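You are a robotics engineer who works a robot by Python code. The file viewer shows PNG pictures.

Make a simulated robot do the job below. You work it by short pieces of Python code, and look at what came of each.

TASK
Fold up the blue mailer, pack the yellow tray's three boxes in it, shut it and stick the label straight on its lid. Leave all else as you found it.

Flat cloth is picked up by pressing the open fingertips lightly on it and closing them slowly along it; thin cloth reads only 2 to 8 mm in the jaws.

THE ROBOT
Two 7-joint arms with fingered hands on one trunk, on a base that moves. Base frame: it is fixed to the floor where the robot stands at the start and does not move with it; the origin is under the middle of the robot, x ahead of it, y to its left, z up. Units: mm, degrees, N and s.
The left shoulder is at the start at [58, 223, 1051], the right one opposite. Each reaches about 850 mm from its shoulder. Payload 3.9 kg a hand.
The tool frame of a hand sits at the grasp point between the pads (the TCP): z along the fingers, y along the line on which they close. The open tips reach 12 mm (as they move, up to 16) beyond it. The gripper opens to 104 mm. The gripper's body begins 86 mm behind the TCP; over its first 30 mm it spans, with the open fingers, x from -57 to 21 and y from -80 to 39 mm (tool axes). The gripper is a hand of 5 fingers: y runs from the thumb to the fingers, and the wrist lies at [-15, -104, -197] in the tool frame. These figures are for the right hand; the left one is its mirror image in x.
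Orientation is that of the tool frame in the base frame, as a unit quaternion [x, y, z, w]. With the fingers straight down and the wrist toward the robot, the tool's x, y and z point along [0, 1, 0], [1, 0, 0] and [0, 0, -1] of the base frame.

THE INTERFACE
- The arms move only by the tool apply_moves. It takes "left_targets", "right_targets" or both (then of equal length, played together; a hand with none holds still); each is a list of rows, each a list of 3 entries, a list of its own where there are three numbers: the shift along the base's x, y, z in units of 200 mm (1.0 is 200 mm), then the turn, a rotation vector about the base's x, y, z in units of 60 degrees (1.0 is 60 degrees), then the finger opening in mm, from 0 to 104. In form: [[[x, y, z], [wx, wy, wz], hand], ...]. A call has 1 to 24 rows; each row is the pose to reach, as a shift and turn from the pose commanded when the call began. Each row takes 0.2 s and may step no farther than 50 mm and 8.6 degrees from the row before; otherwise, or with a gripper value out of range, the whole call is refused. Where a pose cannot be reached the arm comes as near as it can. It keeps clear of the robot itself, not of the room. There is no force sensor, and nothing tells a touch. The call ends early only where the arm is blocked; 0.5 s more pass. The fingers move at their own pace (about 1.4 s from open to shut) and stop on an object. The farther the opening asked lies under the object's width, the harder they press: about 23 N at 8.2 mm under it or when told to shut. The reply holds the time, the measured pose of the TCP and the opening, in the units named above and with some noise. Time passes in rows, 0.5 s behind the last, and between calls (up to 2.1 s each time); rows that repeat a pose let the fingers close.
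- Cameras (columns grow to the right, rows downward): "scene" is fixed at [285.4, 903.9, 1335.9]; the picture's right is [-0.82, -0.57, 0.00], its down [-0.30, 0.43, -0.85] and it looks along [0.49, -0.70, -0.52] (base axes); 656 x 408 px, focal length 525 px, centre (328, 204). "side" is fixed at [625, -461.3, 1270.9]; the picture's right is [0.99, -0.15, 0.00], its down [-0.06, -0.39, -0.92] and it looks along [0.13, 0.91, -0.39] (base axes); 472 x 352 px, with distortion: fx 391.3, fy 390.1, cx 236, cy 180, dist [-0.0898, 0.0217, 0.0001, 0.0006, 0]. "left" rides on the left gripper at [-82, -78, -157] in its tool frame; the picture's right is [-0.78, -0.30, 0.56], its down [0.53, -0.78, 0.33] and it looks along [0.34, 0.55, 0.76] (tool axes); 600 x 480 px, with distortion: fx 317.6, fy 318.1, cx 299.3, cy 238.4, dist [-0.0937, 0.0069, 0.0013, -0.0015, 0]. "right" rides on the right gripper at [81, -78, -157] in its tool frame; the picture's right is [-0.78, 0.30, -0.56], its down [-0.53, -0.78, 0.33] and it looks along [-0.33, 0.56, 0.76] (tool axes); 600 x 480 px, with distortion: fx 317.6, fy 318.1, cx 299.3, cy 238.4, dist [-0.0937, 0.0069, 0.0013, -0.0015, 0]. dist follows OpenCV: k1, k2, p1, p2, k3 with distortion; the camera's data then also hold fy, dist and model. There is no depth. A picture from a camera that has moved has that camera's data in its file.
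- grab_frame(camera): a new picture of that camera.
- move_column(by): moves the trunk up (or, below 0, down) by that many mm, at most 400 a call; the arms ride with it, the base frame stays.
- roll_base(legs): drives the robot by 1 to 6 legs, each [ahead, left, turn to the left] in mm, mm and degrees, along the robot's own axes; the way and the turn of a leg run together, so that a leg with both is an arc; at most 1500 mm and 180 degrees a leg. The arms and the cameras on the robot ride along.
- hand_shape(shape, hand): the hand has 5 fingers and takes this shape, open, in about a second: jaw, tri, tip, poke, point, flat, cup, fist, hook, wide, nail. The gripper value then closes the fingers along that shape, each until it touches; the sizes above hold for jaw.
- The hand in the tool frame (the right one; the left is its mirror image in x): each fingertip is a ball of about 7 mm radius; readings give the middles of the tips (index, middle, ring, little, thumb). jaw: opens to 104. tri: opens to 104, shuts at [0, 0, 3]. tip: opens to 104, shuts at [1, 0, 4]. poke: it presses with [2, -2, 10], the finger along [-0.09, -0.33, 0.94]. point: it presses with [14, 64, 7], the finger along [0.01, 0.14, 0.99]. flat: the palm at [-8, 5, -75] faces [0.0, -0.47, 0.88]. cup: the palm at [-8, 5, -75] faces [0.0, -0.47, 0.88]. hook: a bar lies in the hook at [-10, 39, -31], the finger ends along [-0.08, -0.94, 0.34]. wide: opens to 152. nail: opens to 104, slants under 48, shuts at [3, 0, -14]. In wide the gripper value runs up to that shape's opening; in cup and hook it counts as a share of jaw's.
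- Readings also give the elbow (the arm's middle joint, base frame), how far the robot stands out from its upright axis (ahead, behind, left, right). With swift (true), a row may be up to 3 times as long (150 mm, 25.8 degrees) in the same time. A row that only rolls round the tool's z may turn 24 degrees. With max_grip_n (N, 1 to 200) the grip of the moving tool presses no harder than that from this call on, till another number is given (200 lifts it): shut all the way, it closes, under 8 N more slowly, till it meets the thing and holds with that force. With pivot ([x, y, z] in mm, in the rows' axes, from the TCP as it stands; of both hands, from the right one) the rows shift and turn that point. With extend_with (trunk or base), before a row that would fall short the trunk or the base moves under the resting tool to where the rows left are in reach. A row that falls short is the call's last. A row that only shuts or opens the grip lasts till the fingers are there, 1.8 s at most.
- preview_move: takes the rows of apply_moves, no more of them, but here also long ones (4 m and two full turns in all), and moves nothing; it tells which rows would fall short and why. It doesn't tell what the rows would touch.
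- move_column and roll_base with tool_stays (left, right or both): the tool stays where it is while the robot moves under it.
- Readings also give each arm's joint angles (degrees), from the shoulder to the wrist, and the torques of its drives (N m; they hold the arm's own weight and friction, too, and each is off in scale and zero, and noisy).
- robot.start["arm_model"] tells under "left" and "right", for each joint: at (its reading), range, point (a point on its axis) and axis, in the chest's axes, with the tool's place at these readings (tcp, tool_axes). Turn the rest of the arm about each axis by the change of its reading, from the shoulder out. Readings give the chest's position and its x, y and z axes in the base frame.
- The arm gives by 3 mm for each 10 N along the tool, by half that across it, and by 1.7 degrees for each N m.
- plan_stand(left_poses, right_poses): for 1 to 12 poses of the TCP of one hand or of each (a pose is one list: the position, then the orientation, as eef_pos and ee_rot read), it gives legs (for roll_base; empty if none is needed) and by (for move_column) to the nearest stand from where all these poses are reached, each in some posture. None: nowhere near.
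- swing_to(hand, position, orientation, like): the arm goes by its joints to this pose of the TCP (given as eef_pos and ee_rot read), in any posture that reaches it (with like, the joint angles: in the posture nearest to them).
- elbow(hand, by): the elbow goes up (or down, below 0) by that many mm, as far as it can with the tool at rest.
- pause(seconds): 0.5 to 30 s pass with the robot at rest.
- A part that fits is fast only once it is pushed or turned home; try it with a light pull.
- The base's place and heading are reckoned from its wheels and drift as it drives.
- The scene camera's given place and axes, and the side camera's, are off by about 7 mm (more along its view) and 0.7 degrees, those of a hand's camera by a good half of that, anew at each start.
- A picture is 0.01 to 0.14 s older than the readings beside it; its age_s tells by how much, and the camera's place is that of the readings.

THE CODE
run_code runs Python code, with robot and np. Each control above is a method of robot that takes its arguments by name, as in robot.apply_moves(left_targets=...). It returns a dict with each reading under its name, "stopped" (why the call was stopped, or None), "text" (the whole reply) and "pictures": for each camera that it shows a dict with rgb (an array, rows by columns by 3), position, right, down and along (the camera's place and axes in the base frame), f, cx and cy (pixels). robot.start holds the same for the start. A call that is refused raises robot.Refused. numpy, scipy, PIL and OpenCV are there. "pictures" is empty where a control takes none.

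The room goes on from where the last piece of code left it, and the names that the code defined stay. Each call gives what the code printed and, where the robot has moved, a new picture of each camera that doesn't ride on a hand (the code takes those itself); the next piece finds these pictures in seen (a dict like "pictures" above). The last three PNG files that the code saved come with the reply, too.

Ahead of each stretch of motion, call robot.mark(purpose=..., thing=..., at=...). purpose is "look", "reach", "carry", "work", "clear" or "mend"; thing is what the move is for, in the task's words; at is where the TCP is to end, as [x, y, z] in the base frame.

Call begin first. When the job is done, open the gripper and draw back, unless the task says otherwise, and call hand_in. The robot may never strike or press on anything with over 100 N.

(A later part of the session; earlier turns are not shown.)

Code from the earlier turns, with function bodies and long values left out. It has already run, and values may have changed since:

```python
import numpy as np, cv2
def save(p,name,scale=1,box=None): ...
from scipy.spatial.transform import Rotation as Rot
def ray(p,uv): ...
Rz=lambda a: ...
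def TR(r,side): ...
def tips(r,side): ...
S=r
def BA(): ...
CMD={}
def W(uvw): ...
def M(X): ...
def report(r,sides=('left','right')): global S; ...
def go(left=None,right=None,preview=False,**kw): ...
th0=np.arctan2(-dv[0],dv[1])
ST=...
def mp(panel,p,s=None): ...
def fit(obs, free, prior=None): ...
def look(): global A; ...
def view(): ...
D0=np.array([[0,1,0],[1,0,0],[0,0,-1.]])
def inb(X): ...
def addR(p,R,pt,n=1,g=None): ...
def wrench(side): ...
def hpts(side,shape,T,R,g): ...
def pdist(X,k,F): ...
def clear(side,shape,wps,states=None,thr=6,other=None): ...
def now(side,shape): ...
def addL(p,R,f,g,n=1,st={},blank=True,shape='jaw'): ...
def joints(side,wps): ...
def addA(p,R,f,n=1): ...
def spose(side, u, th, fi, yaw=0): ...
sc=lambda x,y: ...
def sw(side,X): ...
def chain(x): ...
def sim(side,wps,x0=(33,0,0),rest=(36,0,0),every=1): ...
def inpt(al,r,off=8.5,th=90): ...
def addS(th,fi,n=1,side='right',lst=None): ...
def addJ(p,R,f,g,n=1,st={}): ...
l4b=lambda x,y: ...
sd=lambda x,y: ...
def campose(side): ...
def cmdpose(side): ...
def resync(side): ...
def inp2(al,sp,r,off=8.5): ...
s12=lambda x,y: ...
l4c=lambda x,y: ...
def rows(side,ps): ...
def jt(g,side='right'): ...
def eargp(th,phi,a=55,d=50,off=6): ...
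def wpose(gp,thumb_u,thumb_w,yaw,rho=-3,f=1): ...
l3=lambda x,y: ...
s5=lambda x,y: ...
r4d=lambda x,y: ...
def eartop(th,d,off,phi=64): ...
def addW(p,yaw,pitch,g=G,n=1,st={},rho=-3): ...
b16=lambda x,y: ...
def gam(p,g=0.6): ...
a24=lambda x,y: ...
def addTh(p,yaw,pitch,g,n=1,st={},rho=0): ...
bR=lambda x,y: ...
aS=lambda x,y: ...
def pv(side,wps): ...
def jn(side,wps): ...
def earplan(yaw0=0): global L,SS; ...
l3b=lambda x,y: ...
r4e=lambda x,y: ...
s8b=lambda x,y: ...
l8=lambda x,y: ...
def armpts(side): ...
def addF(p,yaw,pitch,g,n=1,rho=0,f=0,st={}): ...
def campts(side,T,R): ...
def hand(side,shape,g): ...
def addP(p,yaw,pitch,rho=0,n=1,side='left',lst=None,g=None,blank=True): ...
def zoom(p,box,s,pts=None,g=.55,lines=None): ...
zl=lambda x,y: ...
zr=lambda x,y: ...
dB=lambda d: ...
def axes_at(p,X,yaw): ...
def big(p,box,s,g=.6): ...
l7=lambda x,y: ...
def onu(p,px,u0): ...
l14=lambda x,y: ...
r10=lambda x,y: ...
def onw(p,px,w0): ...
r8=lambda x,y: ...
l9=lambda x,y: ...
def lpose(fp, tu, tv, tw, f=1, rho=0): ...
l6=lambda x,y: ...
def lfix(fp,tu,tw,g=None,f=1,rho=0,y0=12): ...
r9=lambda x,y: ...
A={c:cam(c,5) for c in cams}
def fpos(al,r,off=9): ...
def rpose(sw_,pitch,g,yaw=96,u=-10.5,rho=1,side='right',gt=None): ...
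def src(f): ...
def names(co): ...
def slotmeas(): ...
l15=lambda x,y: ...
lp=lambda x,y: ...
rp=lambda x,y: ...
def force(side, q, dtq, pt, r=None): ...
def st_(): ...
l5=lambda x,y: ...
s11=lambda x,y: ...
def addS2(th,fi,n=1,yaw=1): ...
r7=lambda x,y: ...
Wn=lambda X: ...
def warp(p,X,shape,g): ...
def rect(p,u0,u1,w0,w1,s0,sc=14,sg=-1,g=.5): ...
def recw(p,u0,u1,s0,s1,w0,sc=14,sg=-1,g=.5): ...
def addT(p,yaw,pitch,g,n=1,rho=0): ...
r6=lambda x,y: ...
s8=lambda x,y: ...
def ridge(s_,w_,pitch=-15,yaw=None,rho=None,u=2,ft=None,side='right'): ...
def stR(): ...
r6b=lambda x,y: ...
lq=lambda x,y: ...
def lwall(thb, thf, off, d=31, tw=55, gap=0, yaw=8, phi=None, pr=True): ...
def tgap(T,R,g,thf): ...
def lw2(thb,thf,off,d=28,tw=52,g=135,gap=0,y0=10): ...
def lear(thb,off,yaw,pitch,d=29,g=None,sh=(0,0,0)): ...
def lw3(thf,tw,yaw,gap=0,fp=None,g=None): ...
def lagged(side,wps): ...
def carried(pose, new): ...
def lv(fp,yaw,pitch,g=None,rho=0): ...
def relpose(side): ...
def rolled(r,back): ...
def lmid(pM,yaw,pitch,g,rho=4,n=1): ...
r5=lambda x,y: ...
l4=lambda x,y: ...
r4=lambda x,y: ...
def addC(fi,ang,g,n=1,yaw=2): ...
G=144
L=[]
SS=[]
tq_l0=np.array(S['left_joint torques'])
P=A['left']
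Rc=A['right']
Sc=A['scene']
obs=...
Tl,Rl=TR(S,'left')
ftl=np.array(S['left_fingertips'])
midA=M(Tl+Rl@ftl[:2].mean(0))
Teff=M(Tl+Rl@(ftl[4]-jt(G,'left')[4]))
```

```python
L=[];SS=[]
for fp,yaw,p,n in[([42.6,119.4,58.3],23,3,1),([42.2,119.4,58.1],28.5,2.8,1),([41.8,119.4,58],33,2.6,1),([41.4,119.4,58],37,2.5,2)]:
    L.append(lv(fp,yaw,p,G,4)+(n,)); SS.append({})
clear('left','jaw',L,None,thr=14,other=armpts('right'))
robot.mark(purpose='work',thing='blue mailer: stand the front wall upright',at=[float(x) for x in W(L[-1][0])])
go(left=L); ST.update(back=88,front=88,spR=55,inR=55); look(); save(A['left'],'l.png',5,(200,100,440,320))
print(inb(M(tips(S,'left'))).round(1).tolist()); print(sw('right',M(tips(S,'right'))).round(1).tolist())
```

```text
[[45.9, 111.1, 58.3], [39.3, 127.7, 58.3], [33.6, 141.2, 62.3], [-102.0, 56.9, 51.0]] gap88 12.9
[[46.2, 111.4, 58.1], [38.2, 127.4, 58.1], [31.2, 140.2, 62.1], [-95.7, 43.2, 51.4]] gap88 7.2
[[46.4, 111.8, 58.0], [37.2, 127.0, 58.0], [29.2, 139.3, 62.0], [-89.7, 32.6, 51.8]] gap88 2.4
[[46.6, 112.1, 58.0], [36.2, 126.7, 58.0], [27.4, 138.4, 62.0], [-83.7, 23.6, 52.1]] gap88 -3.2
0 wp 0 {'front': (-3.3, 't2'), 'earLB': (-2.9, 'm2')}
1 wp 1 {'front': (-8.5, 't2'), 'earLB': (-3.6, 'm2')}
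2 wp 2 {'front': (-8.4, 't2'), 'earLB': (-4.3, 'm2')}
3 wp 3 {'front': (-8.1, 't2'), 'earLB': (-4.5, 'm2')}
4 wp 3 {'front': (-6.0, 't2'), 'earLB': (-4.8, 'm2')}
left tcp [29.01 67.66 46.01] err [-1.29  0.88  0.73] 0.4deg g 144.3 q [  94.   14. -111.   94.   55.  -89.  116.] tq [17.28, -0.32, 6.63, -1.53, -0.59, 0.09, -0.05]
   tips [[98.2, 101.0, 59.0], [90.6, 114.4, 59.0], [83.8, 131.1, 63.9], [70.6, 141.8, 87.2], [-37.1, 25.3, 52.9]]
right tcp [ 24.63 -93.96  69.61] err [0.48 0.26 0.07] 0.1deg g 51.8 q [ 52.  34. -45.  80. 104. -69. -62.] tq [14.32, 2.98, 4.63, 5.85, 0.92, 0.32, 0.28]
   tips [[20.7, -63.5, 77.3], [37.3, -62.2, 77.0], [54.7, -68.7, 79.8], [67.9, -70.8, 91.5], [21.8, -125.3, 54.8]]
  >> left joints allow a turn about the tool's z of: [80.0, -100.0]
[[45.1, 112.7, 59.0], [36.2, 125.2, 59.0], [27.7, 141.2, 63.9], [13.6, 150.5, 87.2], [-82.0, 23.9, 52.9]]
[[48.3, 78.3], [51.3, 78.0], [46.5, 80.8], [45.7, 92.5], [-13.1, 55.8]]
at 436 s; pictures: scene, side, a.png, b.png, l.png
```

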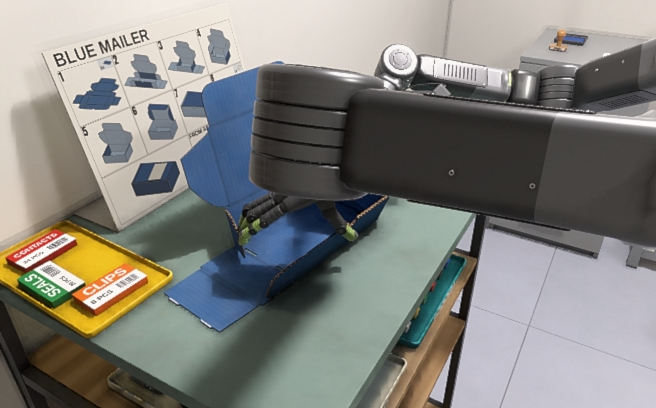

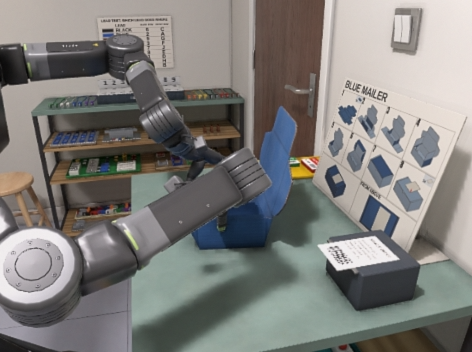

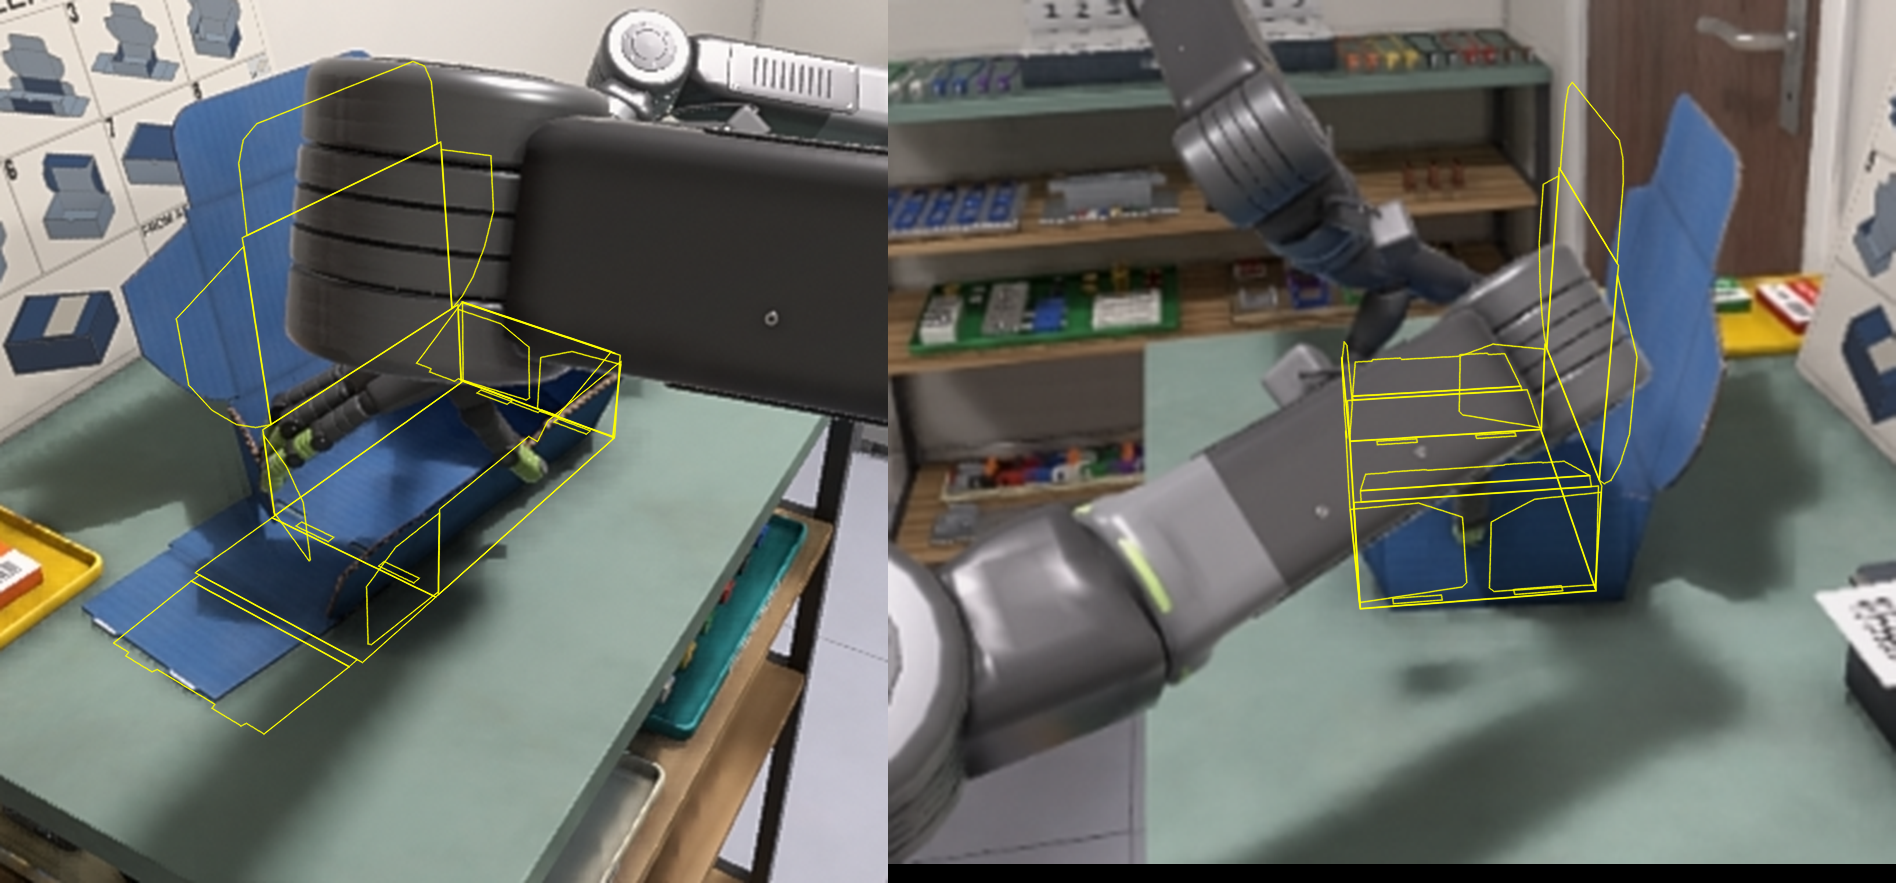

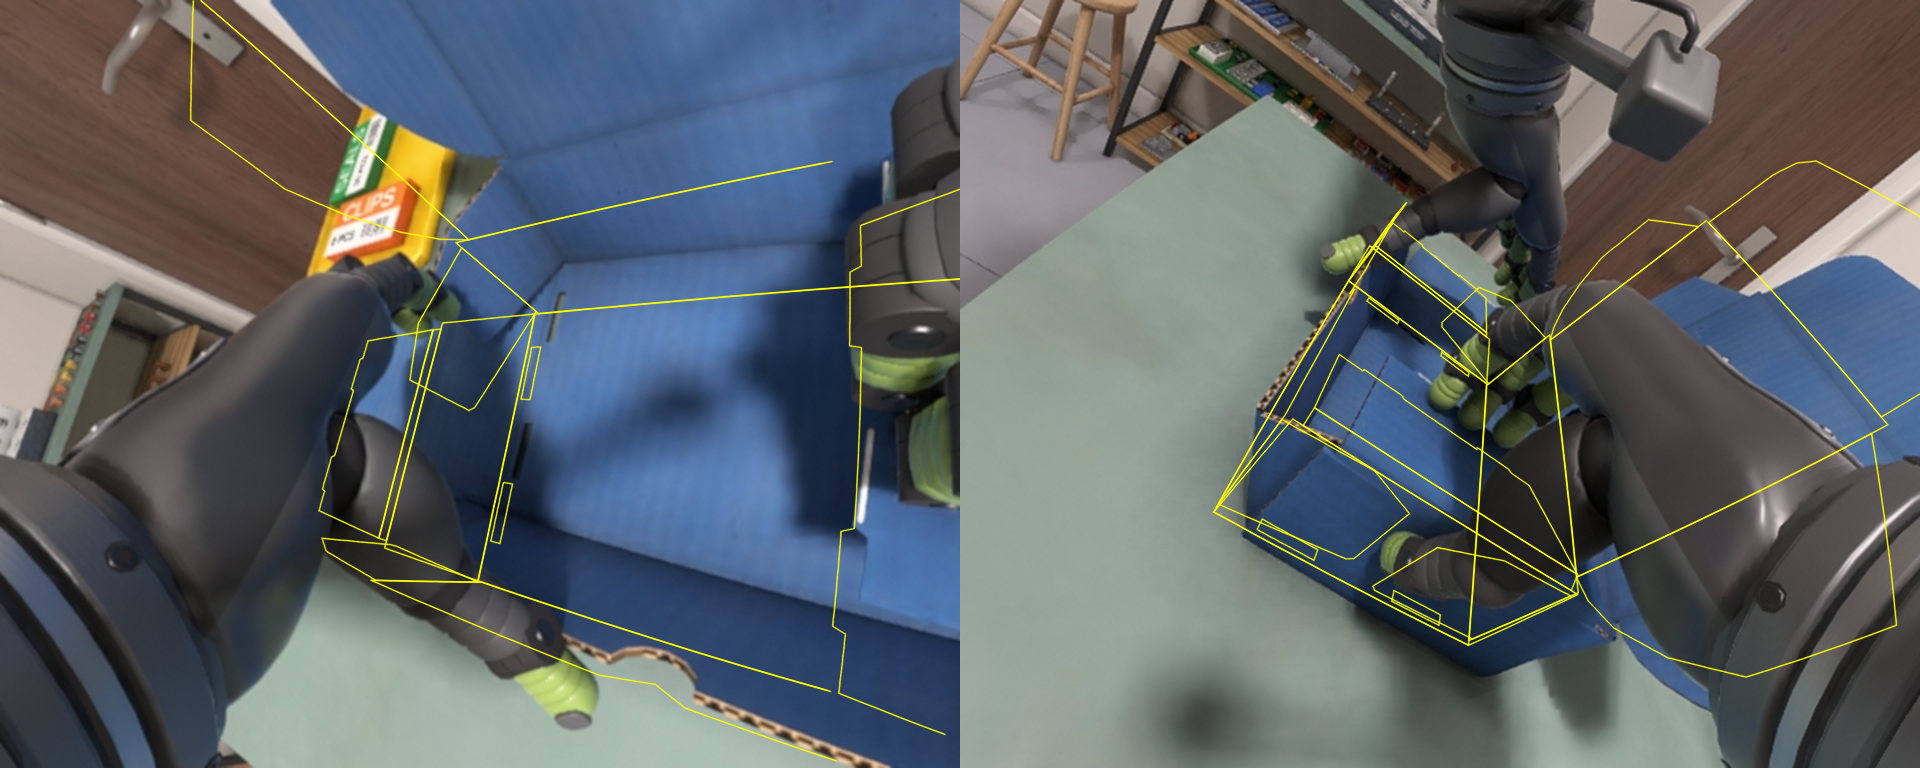

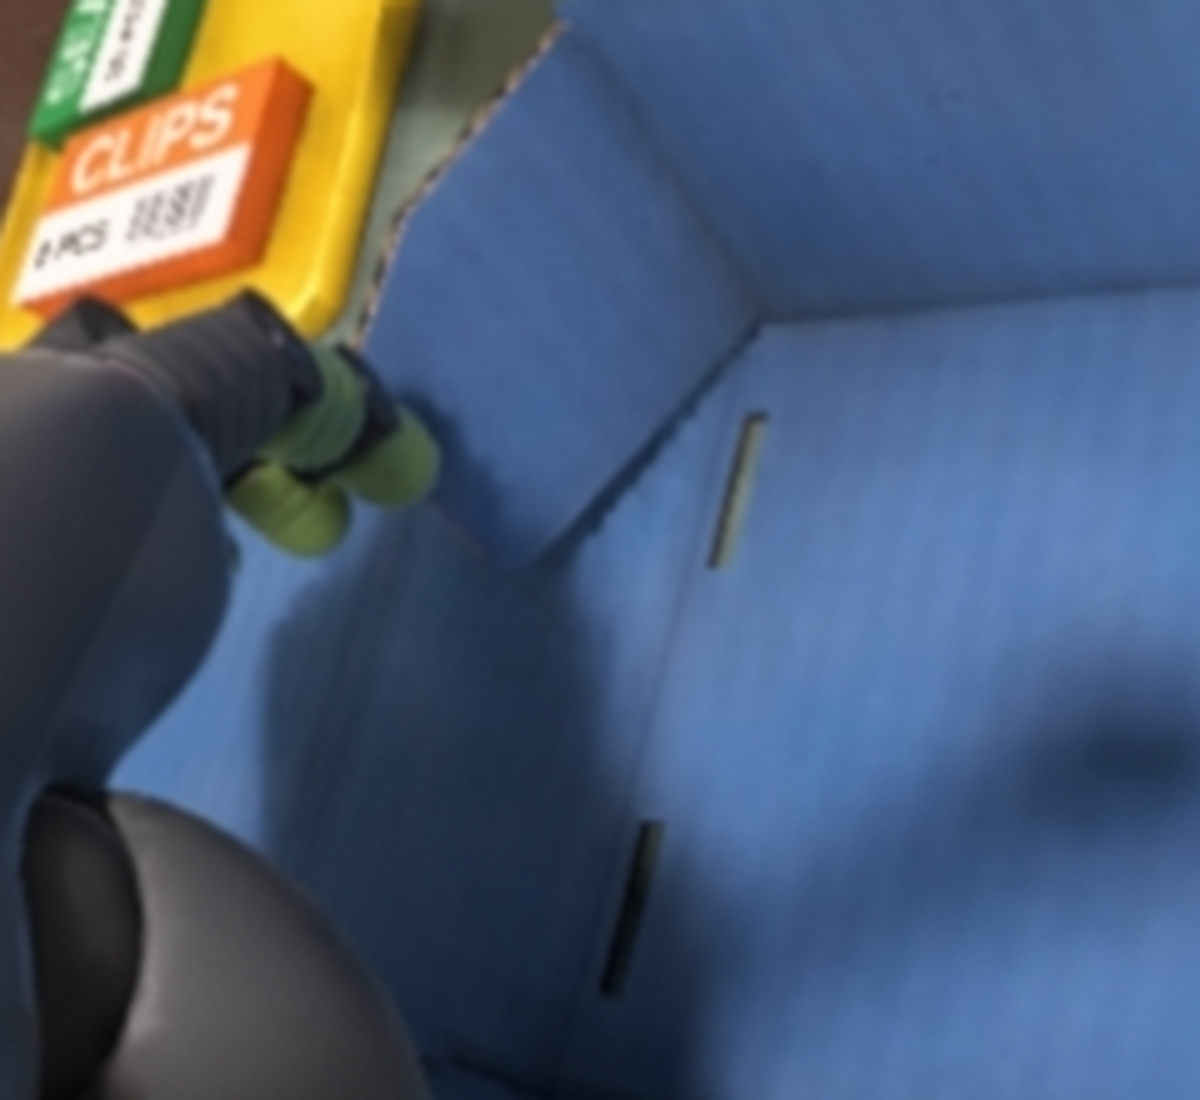

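```python
P=A['left']; Rc=A['right']; Sc=A['scene']; Sd=A['side']
ST.update(u=62,v=-6,yaw=-10,front=75,back=73,earLB=62)
obs=[(P,l5(562,25),'earLB',(131.5,104.5,-1)),(P,l5(400,218),'earLB',(129.5,142.5,-1)),(P,l5(510,572),'earLB',(73,166.7,-1)),
(P,l5(758,412),'base',(49,101.8)),(P,l5(720,568),'base',(21,101.8)),(P,l5(652,822),'base',(-21,101.8)),(P,l5(610,995),'base',(-49,101.8)),(P,b16(609,658),'front',(-134,11,-1)),(P,b16(696,697),'front',(-134,-11,-1)),
(Rc,bR(1259,407),'front',(-134,-104.5,-1.5)),(Rc,bR(1244,533),'outR',(-68,-107,-2)),(Rc,bR(1487,676),'outR',(68,-107,-2)),(Rc,bR(1320,446),'outR',(-68,-176,-2)),(Rc,bR(1617,639),'outR',(68,-176,-2)),(Rc,bR(1389,357),'inR',(-60,-248,-2)),(Sc,a24(83,610),'inL',(60,248)),(Sc,a24(216,698),'inL',(-60,248)),(Sc,a24(123,284),'dustL',(236,155.3))]
ST.update(spR=45,inR=55)
fit(obs,['u','v','yaw','front','back','earLB','outR','inR']); yB=ST['yaw']; view()
print(inb(M(tips(S,'left'))).round(1).tolist()); print(sw('right',M(tips(S,'right'))).round(1).tolist()); print(mp('outL',(68,176)),mp('inL',(60,248)))
```

```text
{'u': 63.3, 'v': -15.2, 'yaw': -10.0, 'front': 71.3, 'back': 78.5, 'earLB': 64.9, 'outR': 89.4, 'inR': 55.1} res [[2.4, -0.7], [0.9, 0.9], [-0.3, -0.5], [0.6, 0.8], [-0.1, 1.1], [0.0, 0.5], [-1.1, 1.1], [-1.7, 1.3], [-4.5, 0.3], [3.5, 2.0], [-2.1, 0.6], [0.1, 3.7], [2.8, 1.6], [-9.2, -0.5], [1.3, 1.1], [0.0, -2.3], [-1.3, -0.0], [0.7, 0.9]]
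[[14.1, 120.5, 59.0], [4.3, 132.3, 59.0], [-5.3, 147.7, 63.9], [-20.2, 155.8, 87.2], [-105.9, 22.3, 52.9]]
[[52.0, 78.3], [56.2, 78.0], [52.8, 80.8], [53.0, 92.5], [-8.7, 55.8]]
[160.94 146.25   0.  ] [165.61 218.54   0.  ]
at 436 s; pictures: a.png, b.png
```

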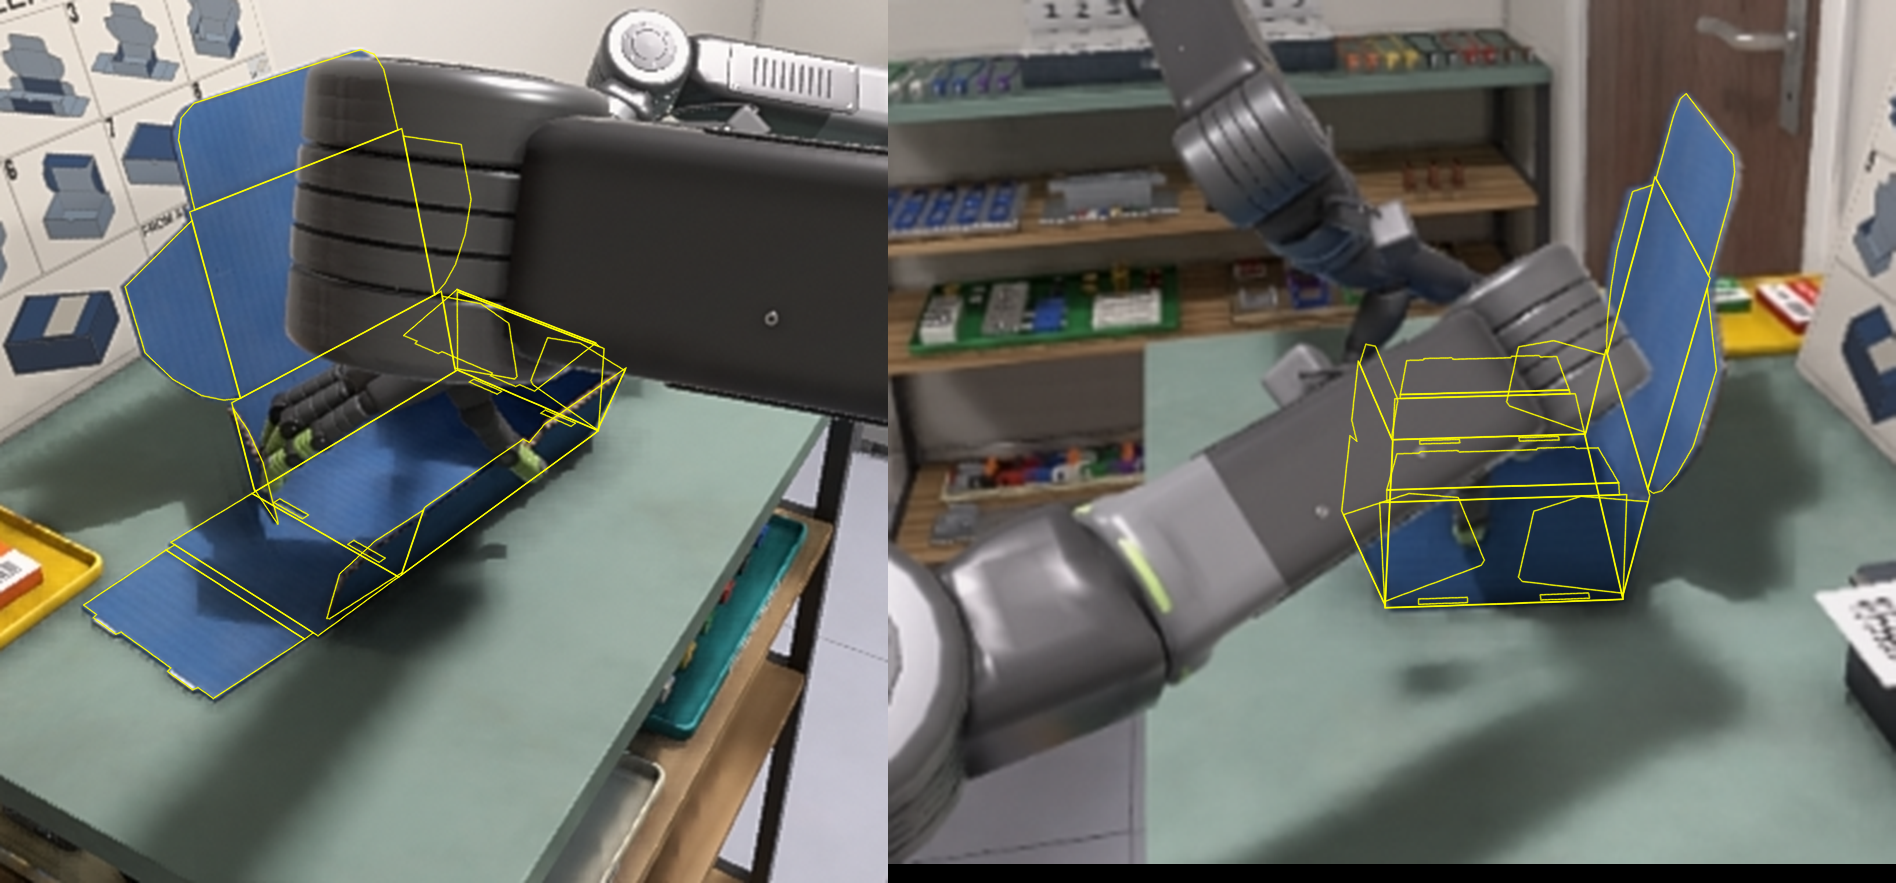

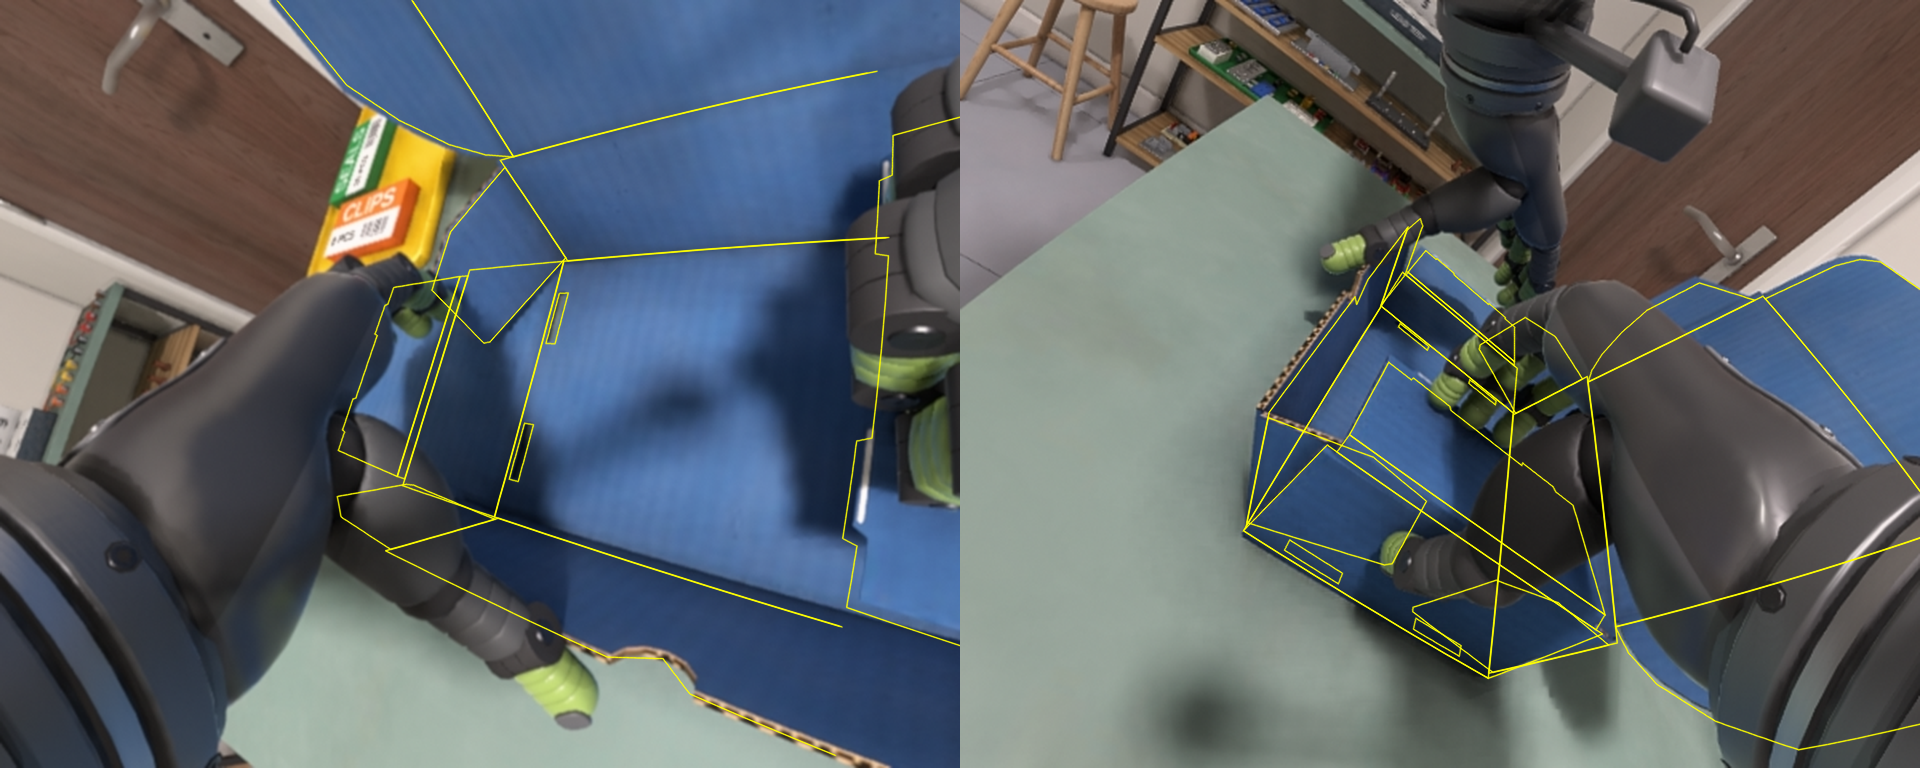

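```python
print(relpose('left'),relpose('right'))
for b in (ST['back'],83,87,89,91): print(round(b,1),eartop(b,28,0,ST['earLB']).round(1))
G=144; L=[lv([12,125,80],38,0,G,4)+(1,),lv([35,121,86],29,-3,G,4)+(2,),lv([56.5,117,81],20,-5,G,4)+(2,)]
clear('left','jaw',L,None,thr=7,other=armpts('right'))
robot.mark(purpose='mend',thing='blue mailer: fingers back onto the left back ear',at=[float(x) for x in W(L[-1][0])])
go(left=L); look(); save(A['left'],'l.png',5,(200,100,440,320))
print(inb(M(tips(S,'left'))).round(1).tolist()); print(sw('right',M(tips(S,'right'))).round(1).tolist())
```

```text
(array([-46.8,  75. ,  45.3]), (np.float64(41.3), np.float64(2.5), np.float64(4.0))) (array([-24.8, -84.6,  69.5]), (np.float64(96.7), np.float64(20.8), np.float64(0.0)))
78.5 [ 55.9 117.3  65.7]
83 [ 50.8 117.3  64.6]
87 [ 46.3 117.3  63.2]
89 [ 44.2 117.3  62.5]
91 [ 42.  117.3  61.6]
[[17.3, 117.8, 80.1], [6.7, 132.2, 79.9], [-2.2, 143.8, 84.0], [-111.2, 26.6, 81.0]] gap88 33.5
[[39.2, 113.1, 86.1], [30.8, 128.9, 85.9], [24.0, 141.9, 90.0], [-101.6, 42.7, 95.2]] gap88 33.1
[[59.4, 108.6, 81.1], [53.6, 125.4, 80.9], [49.0, 139.4, 85.0], [-90.1, 60.9, 95.7]] gap88 26.2
0 wp 0 {}
1 wp 1 {}
2 wp 1 {}
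3 wp 2 {}
4 wp 2 {}
left tcp [61.19 73.04 77.61] err [-1.84 -1.41 -0.79] 0.5deg g 144.2 q [  97.   21. -107.   91.   61.  -74.   87.] tq [18.78, -0.92, 7.19, -1.29, -0.62, 0.24, -0.22]
   tips [[139.6, 81.3, 80.8], [137.8, 97.8, 81.6], [136.2, 114.0, 84.6], [129.8, 129.1, 107.3], [-16.4, 57.7, 95.7]]
right tcp [ 24.28 -93.43  69.91] err [0.12 0.8  0.37] 0.1deg g 49.9 q [ 52.  34. -45.  80. 104. -69. -62.] tq [15.11, 3.91, 4.45, 4.9, 0.63, 0.55, 0.08]
   tips [[20.3, -63.0, 77.7], [37.2, -62.1, 77.8], [54.3, -67.0, 80.8], [69.1, -71.0, 92.7], [22.6, -124.6, 54.9]]
  >> left joints allow a turn about the tool's z of: [130.0, -100.0]
[[58.3, 108.3, 80.8], [53.6, 124.3, 81.6], [49.2, 139.9, 84.6], [40.3, 153.7, 107.3], [-91.2, 57.9, 95.7]]
[[52.4, 78.7], [56.3, 78.8], [54.4, 81.8], [53.1, 93.7], [-7.8, 55.9]]
at 437 s; pictures: scene, side, a.png, b.png, l.png
```

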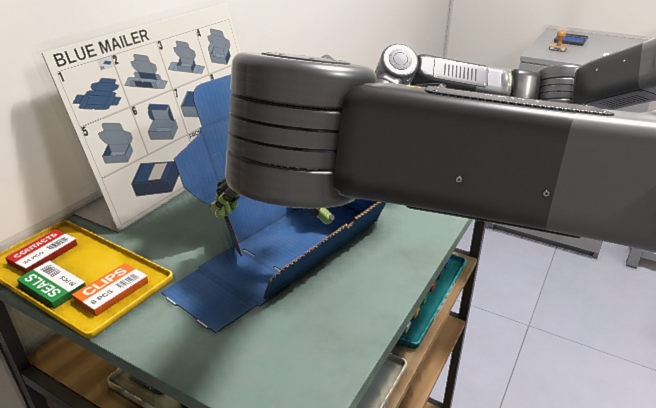

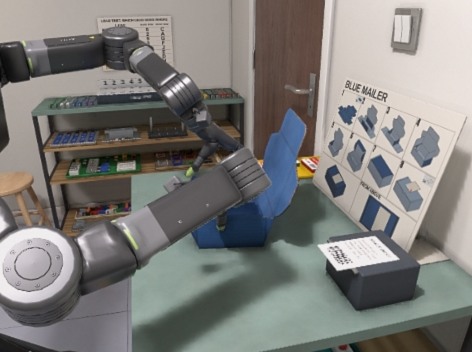

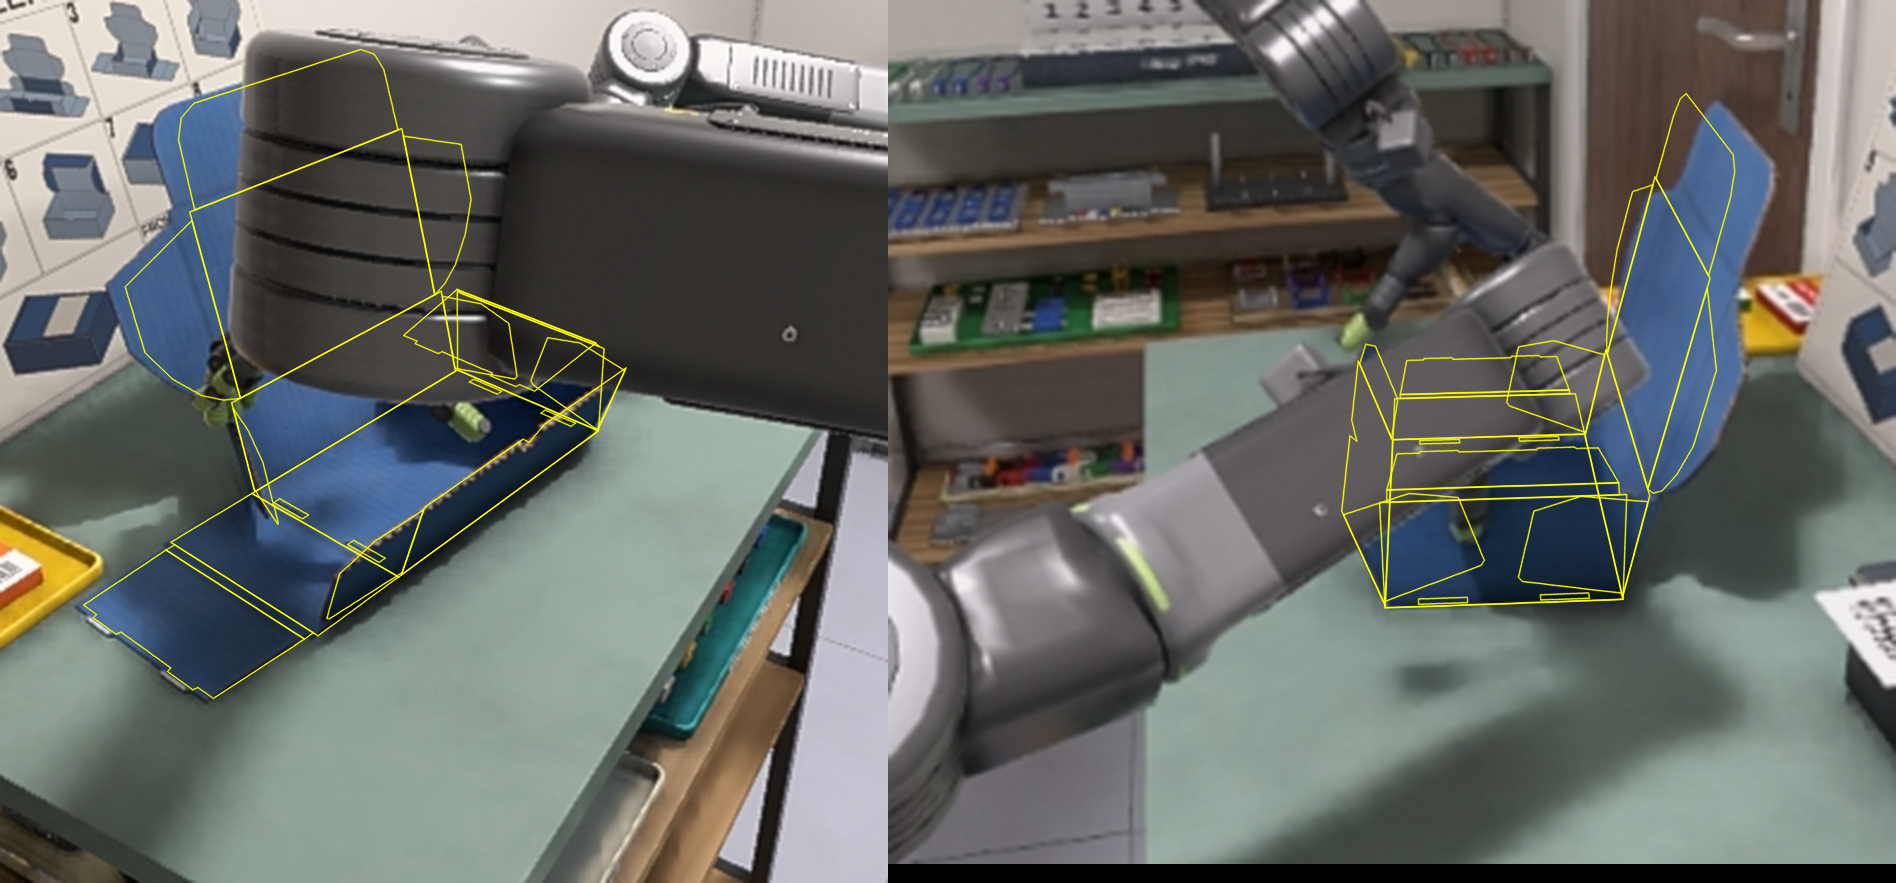

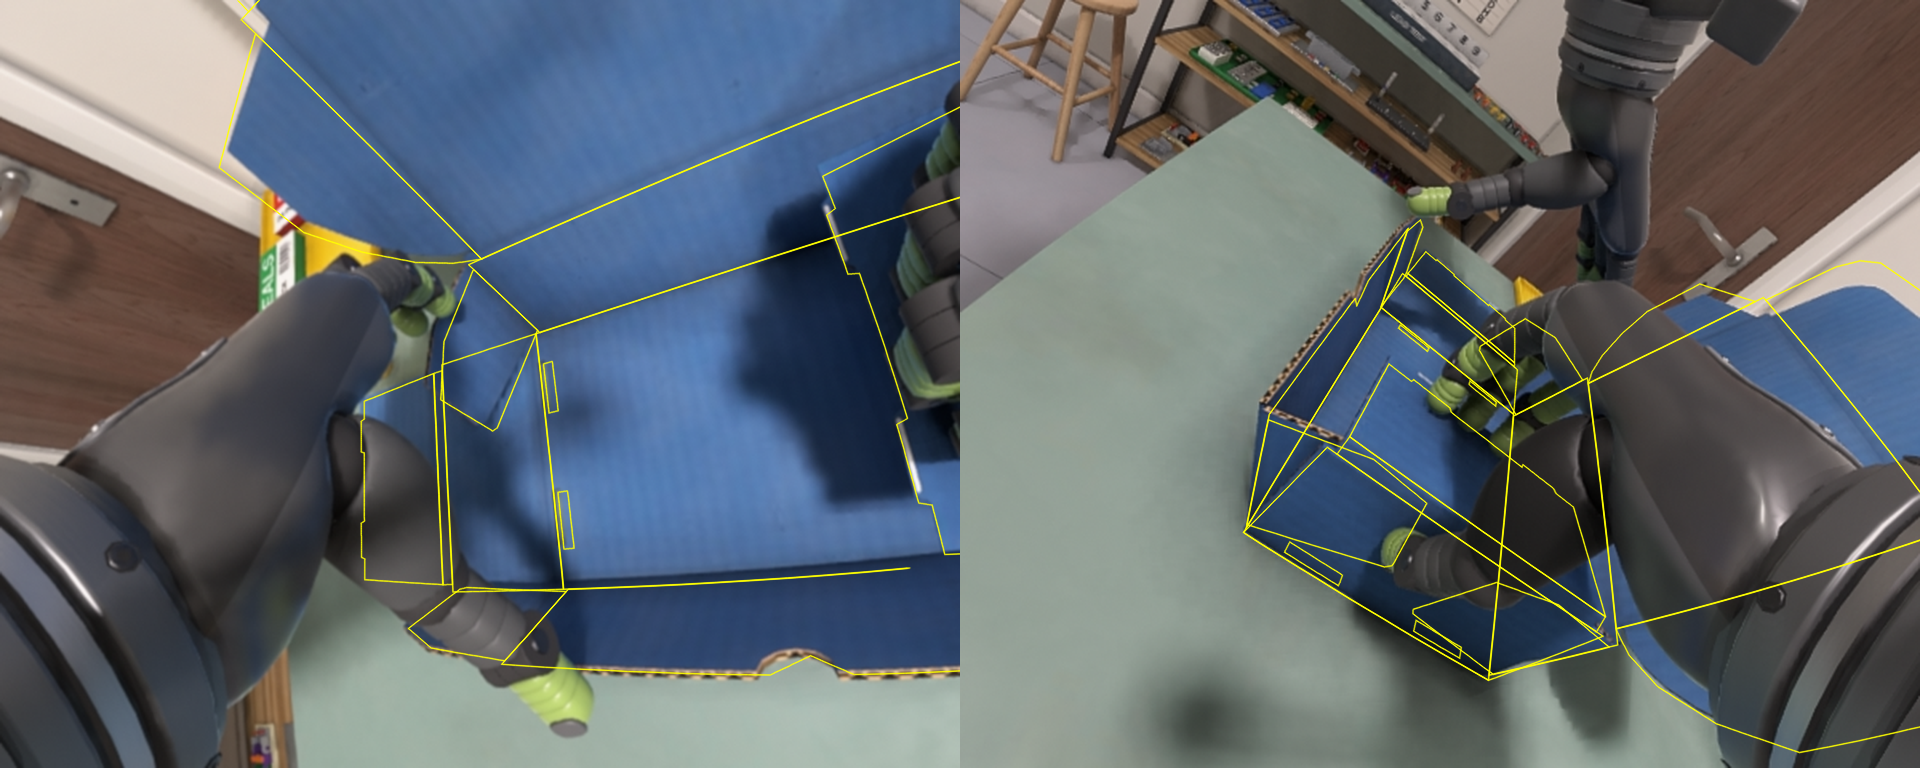

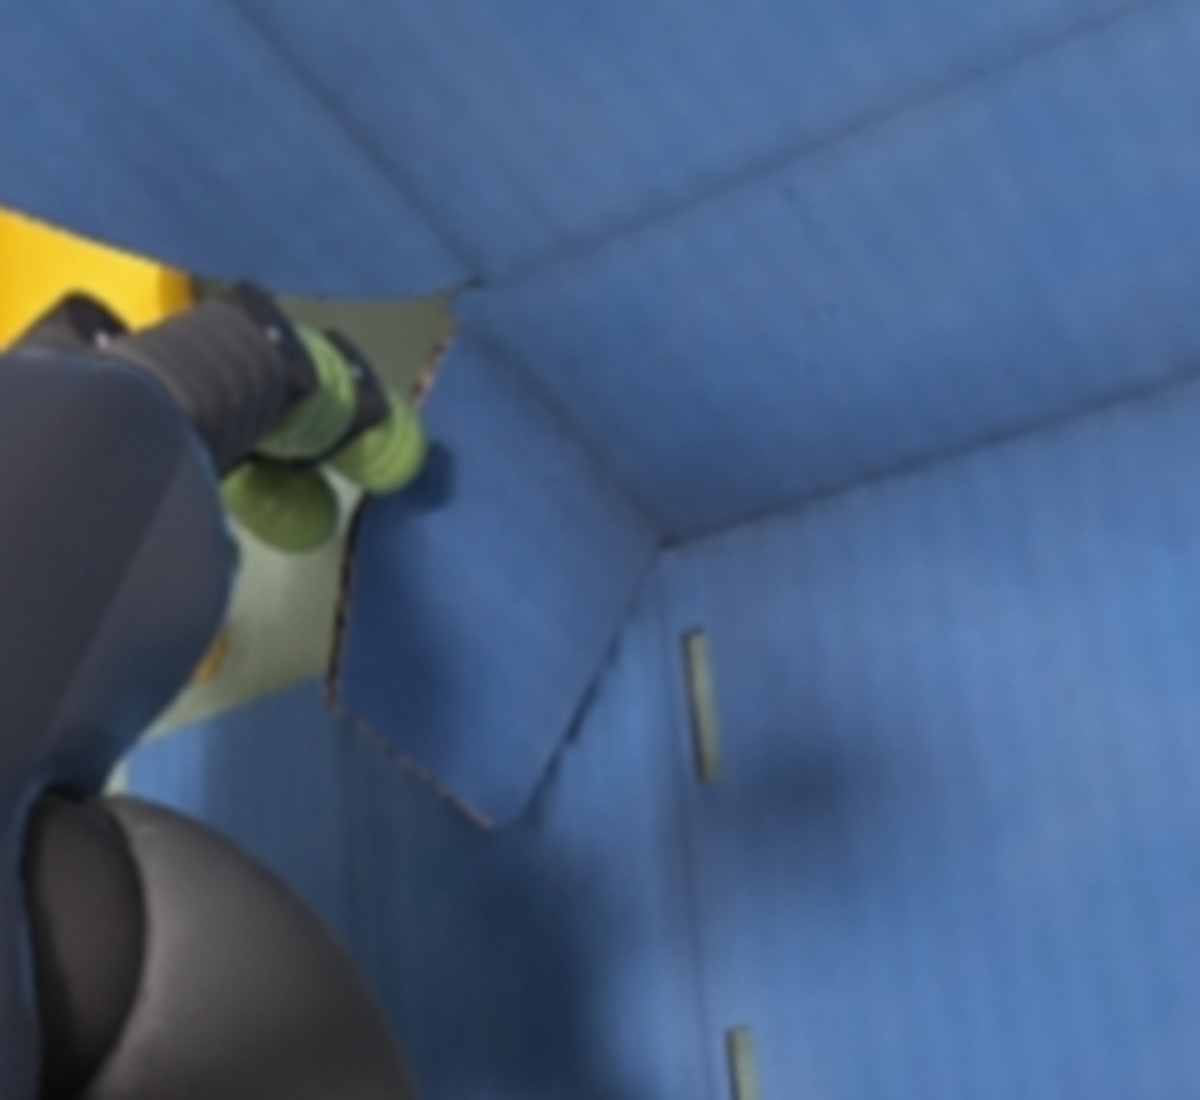

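```python
P=A['left']; Rc=A['right']; Sc=A['scene']; Sd=A['side']
obs=[(P,l5(452,322),'earLB',(131.5,104.5,-1)),(P,l5(352,520),'earLB',(129.5,142.5,-1)),(P,l5(330,697),'earLB',(116.5,166.7,-1)),(P,l5(493,832),'earLB',(73,166.7,-1)),(P,l5(478,283),'back',(135.5,97)),(P,b16(228,149),'dustL',(236,155.3)),
(P,l5(693,630),'base',(49,101.8)),(P,l5(711,782),'base',(21,101.8)),(P,l5(738,1028),'base',(-21,101.8)),(P,b16(758,671),'front',(-134,11,-1)),
(Rc,bR(1263,403),'front',(-134,-104.5,-1.5)),(Rc,bR(1245,531),'outR',(-68,-107,-2)),(Rc,bR(1490,678),'outR',(68,-107,-2)),(Rc,bR(1322,443),'outR',(-68,-176,-2)),(Rc,bR(1617,640),'outR',(68,-176,-2)),(Sc,a24(76,608),'inL',(60,248)),(Sc,a24(208,701),'inL',(-60,248)),(Sc,a24(106,286),'dustL',(236,155.3))]
fit(obs,['u','v','yaw','front','back','earLB','outR']); yB=ST['yaw']
print(inb(M(tips(S,'left'))).round(1).tolist()); print(sw('right',M(tips(S,'right'))).round(1).tolist())
for b in (ST['back'],78,83,87,89,91): print(round(b,1),eartop(b,28,0,ST['earLB']).round(1))
U=-20;Rr=[]
for th,fi in[((-9.5,56),(40,84)),((-9.5,58),(24,86)),((-10,60),(10,86)),((-12,62),(2,82))]: addS2(th,fi,1,yaw=2); print(relpose('right') if 0 else '', Rot.from_matrix(Rz(th0).T@Rr[-1][1]@D0.T).as_euler('ZXY',degrees=True).round(1))
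go(right=Rr,preview=True); joints('right',Rr)
```

```text
{'u': 64.7, 'v': -11.9, 'yaw': -10.3, 'front': 70.1, 'back': 73.8, 'earLB': 62.8, 'outR': 87.4} res [[1.8, -1.1], [-0.1, 1.3], [-0.1, 1.6], [0.0, -1.3], [2.2, -0.2], [-0.4, -1.0], [0.2, 0.2], [0.0, 0.4], [-0.1, 0.6], [-0.6, 4.7], [2.5, 1.0], [0.4, -1.0], [-0.8, -0.2], [3.0, 3.6], [-8.8, -0.8], [0.3, -0.8], [-1.1, -0.3], [0.2, 0.0]]
[[57.1, 105.1, 80.8], [52.3, 121.0, 81.6], [47.9, 136.6, 84.6], [38.9, 150.3, 107.3], [-92.2, 54.1, 95.7]]
[[48.8, 78.7], [52.8, 78.8], [50.9, 81.8], [49.6, 93.7], [-11.4, 55.9]]
73.8 [ 61.8 118.2  66.4]
78 [ 57.  118.2  65.8]
83 [ 51.3 118.2  64.5]
87 [ 46.8 118.2  63.2]
89 [ 44.6 118.2  62.4]
91 [ 42.5 118.2  61.6]
41.9 [[39.6, 85.4], [40.4, 85.0], [39.7, 89.0], [-9.5, 57.0]]
 [ 81.7   0.  -30.9]
28.7 [[23.6, 87.2], [24.4, 87.0], [23.0, 90.7], [-9.5, 59.0]]
 [ 81.7   0.  -41.6]
17.8 [[9.7, 87.1], [10.4, 87.0], [8.3, 90.2], [-10.0, 61.0]]
 [ 81.7   0.  -54.5]
9.4 [[1.7, 83.1], [2.4, 83.0], [0.1, 86.0], [-12.0, 63.0]]
 [ 81.7   0.  -57.6]
7 rows: every row is in reach
right fingertips at the last pose, as now bent (base frame): [[696.0, 226.0, 921.0], [713.0, 225.0, 921.0], [730.0, 220.0, 922.0], [744.0, 210.0, 930.0], [700.0, 189.0, 866.0]]
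0 [45, 31, -35, 81, 101, -71, -63] 0.0 [-255. -384.  146.]
1 [40, 29, -28, 81, 100, -71, -65] 0.0 [-269. -376.  127.]
2 [37, 27, -22, 79, 102, -74, -69] 0.0 [-278. -366.  113.]
3 [35, 25, -17, 77, 105, -76, -73] 0.0 [-285. -356.  102.]
4 [33, 22, -12, 74, 108, -79, -78] 0.0 [-291. -342.   91.]
5 [31, 19, -7, 70, 110, -82, -82] 0.0 [-294. -328.   83.]
6 [31, 18, -5, 68, 112, -84, -85] 0.0 [-295. -323.   80.]
at 437 s; pictures: scene, side
```

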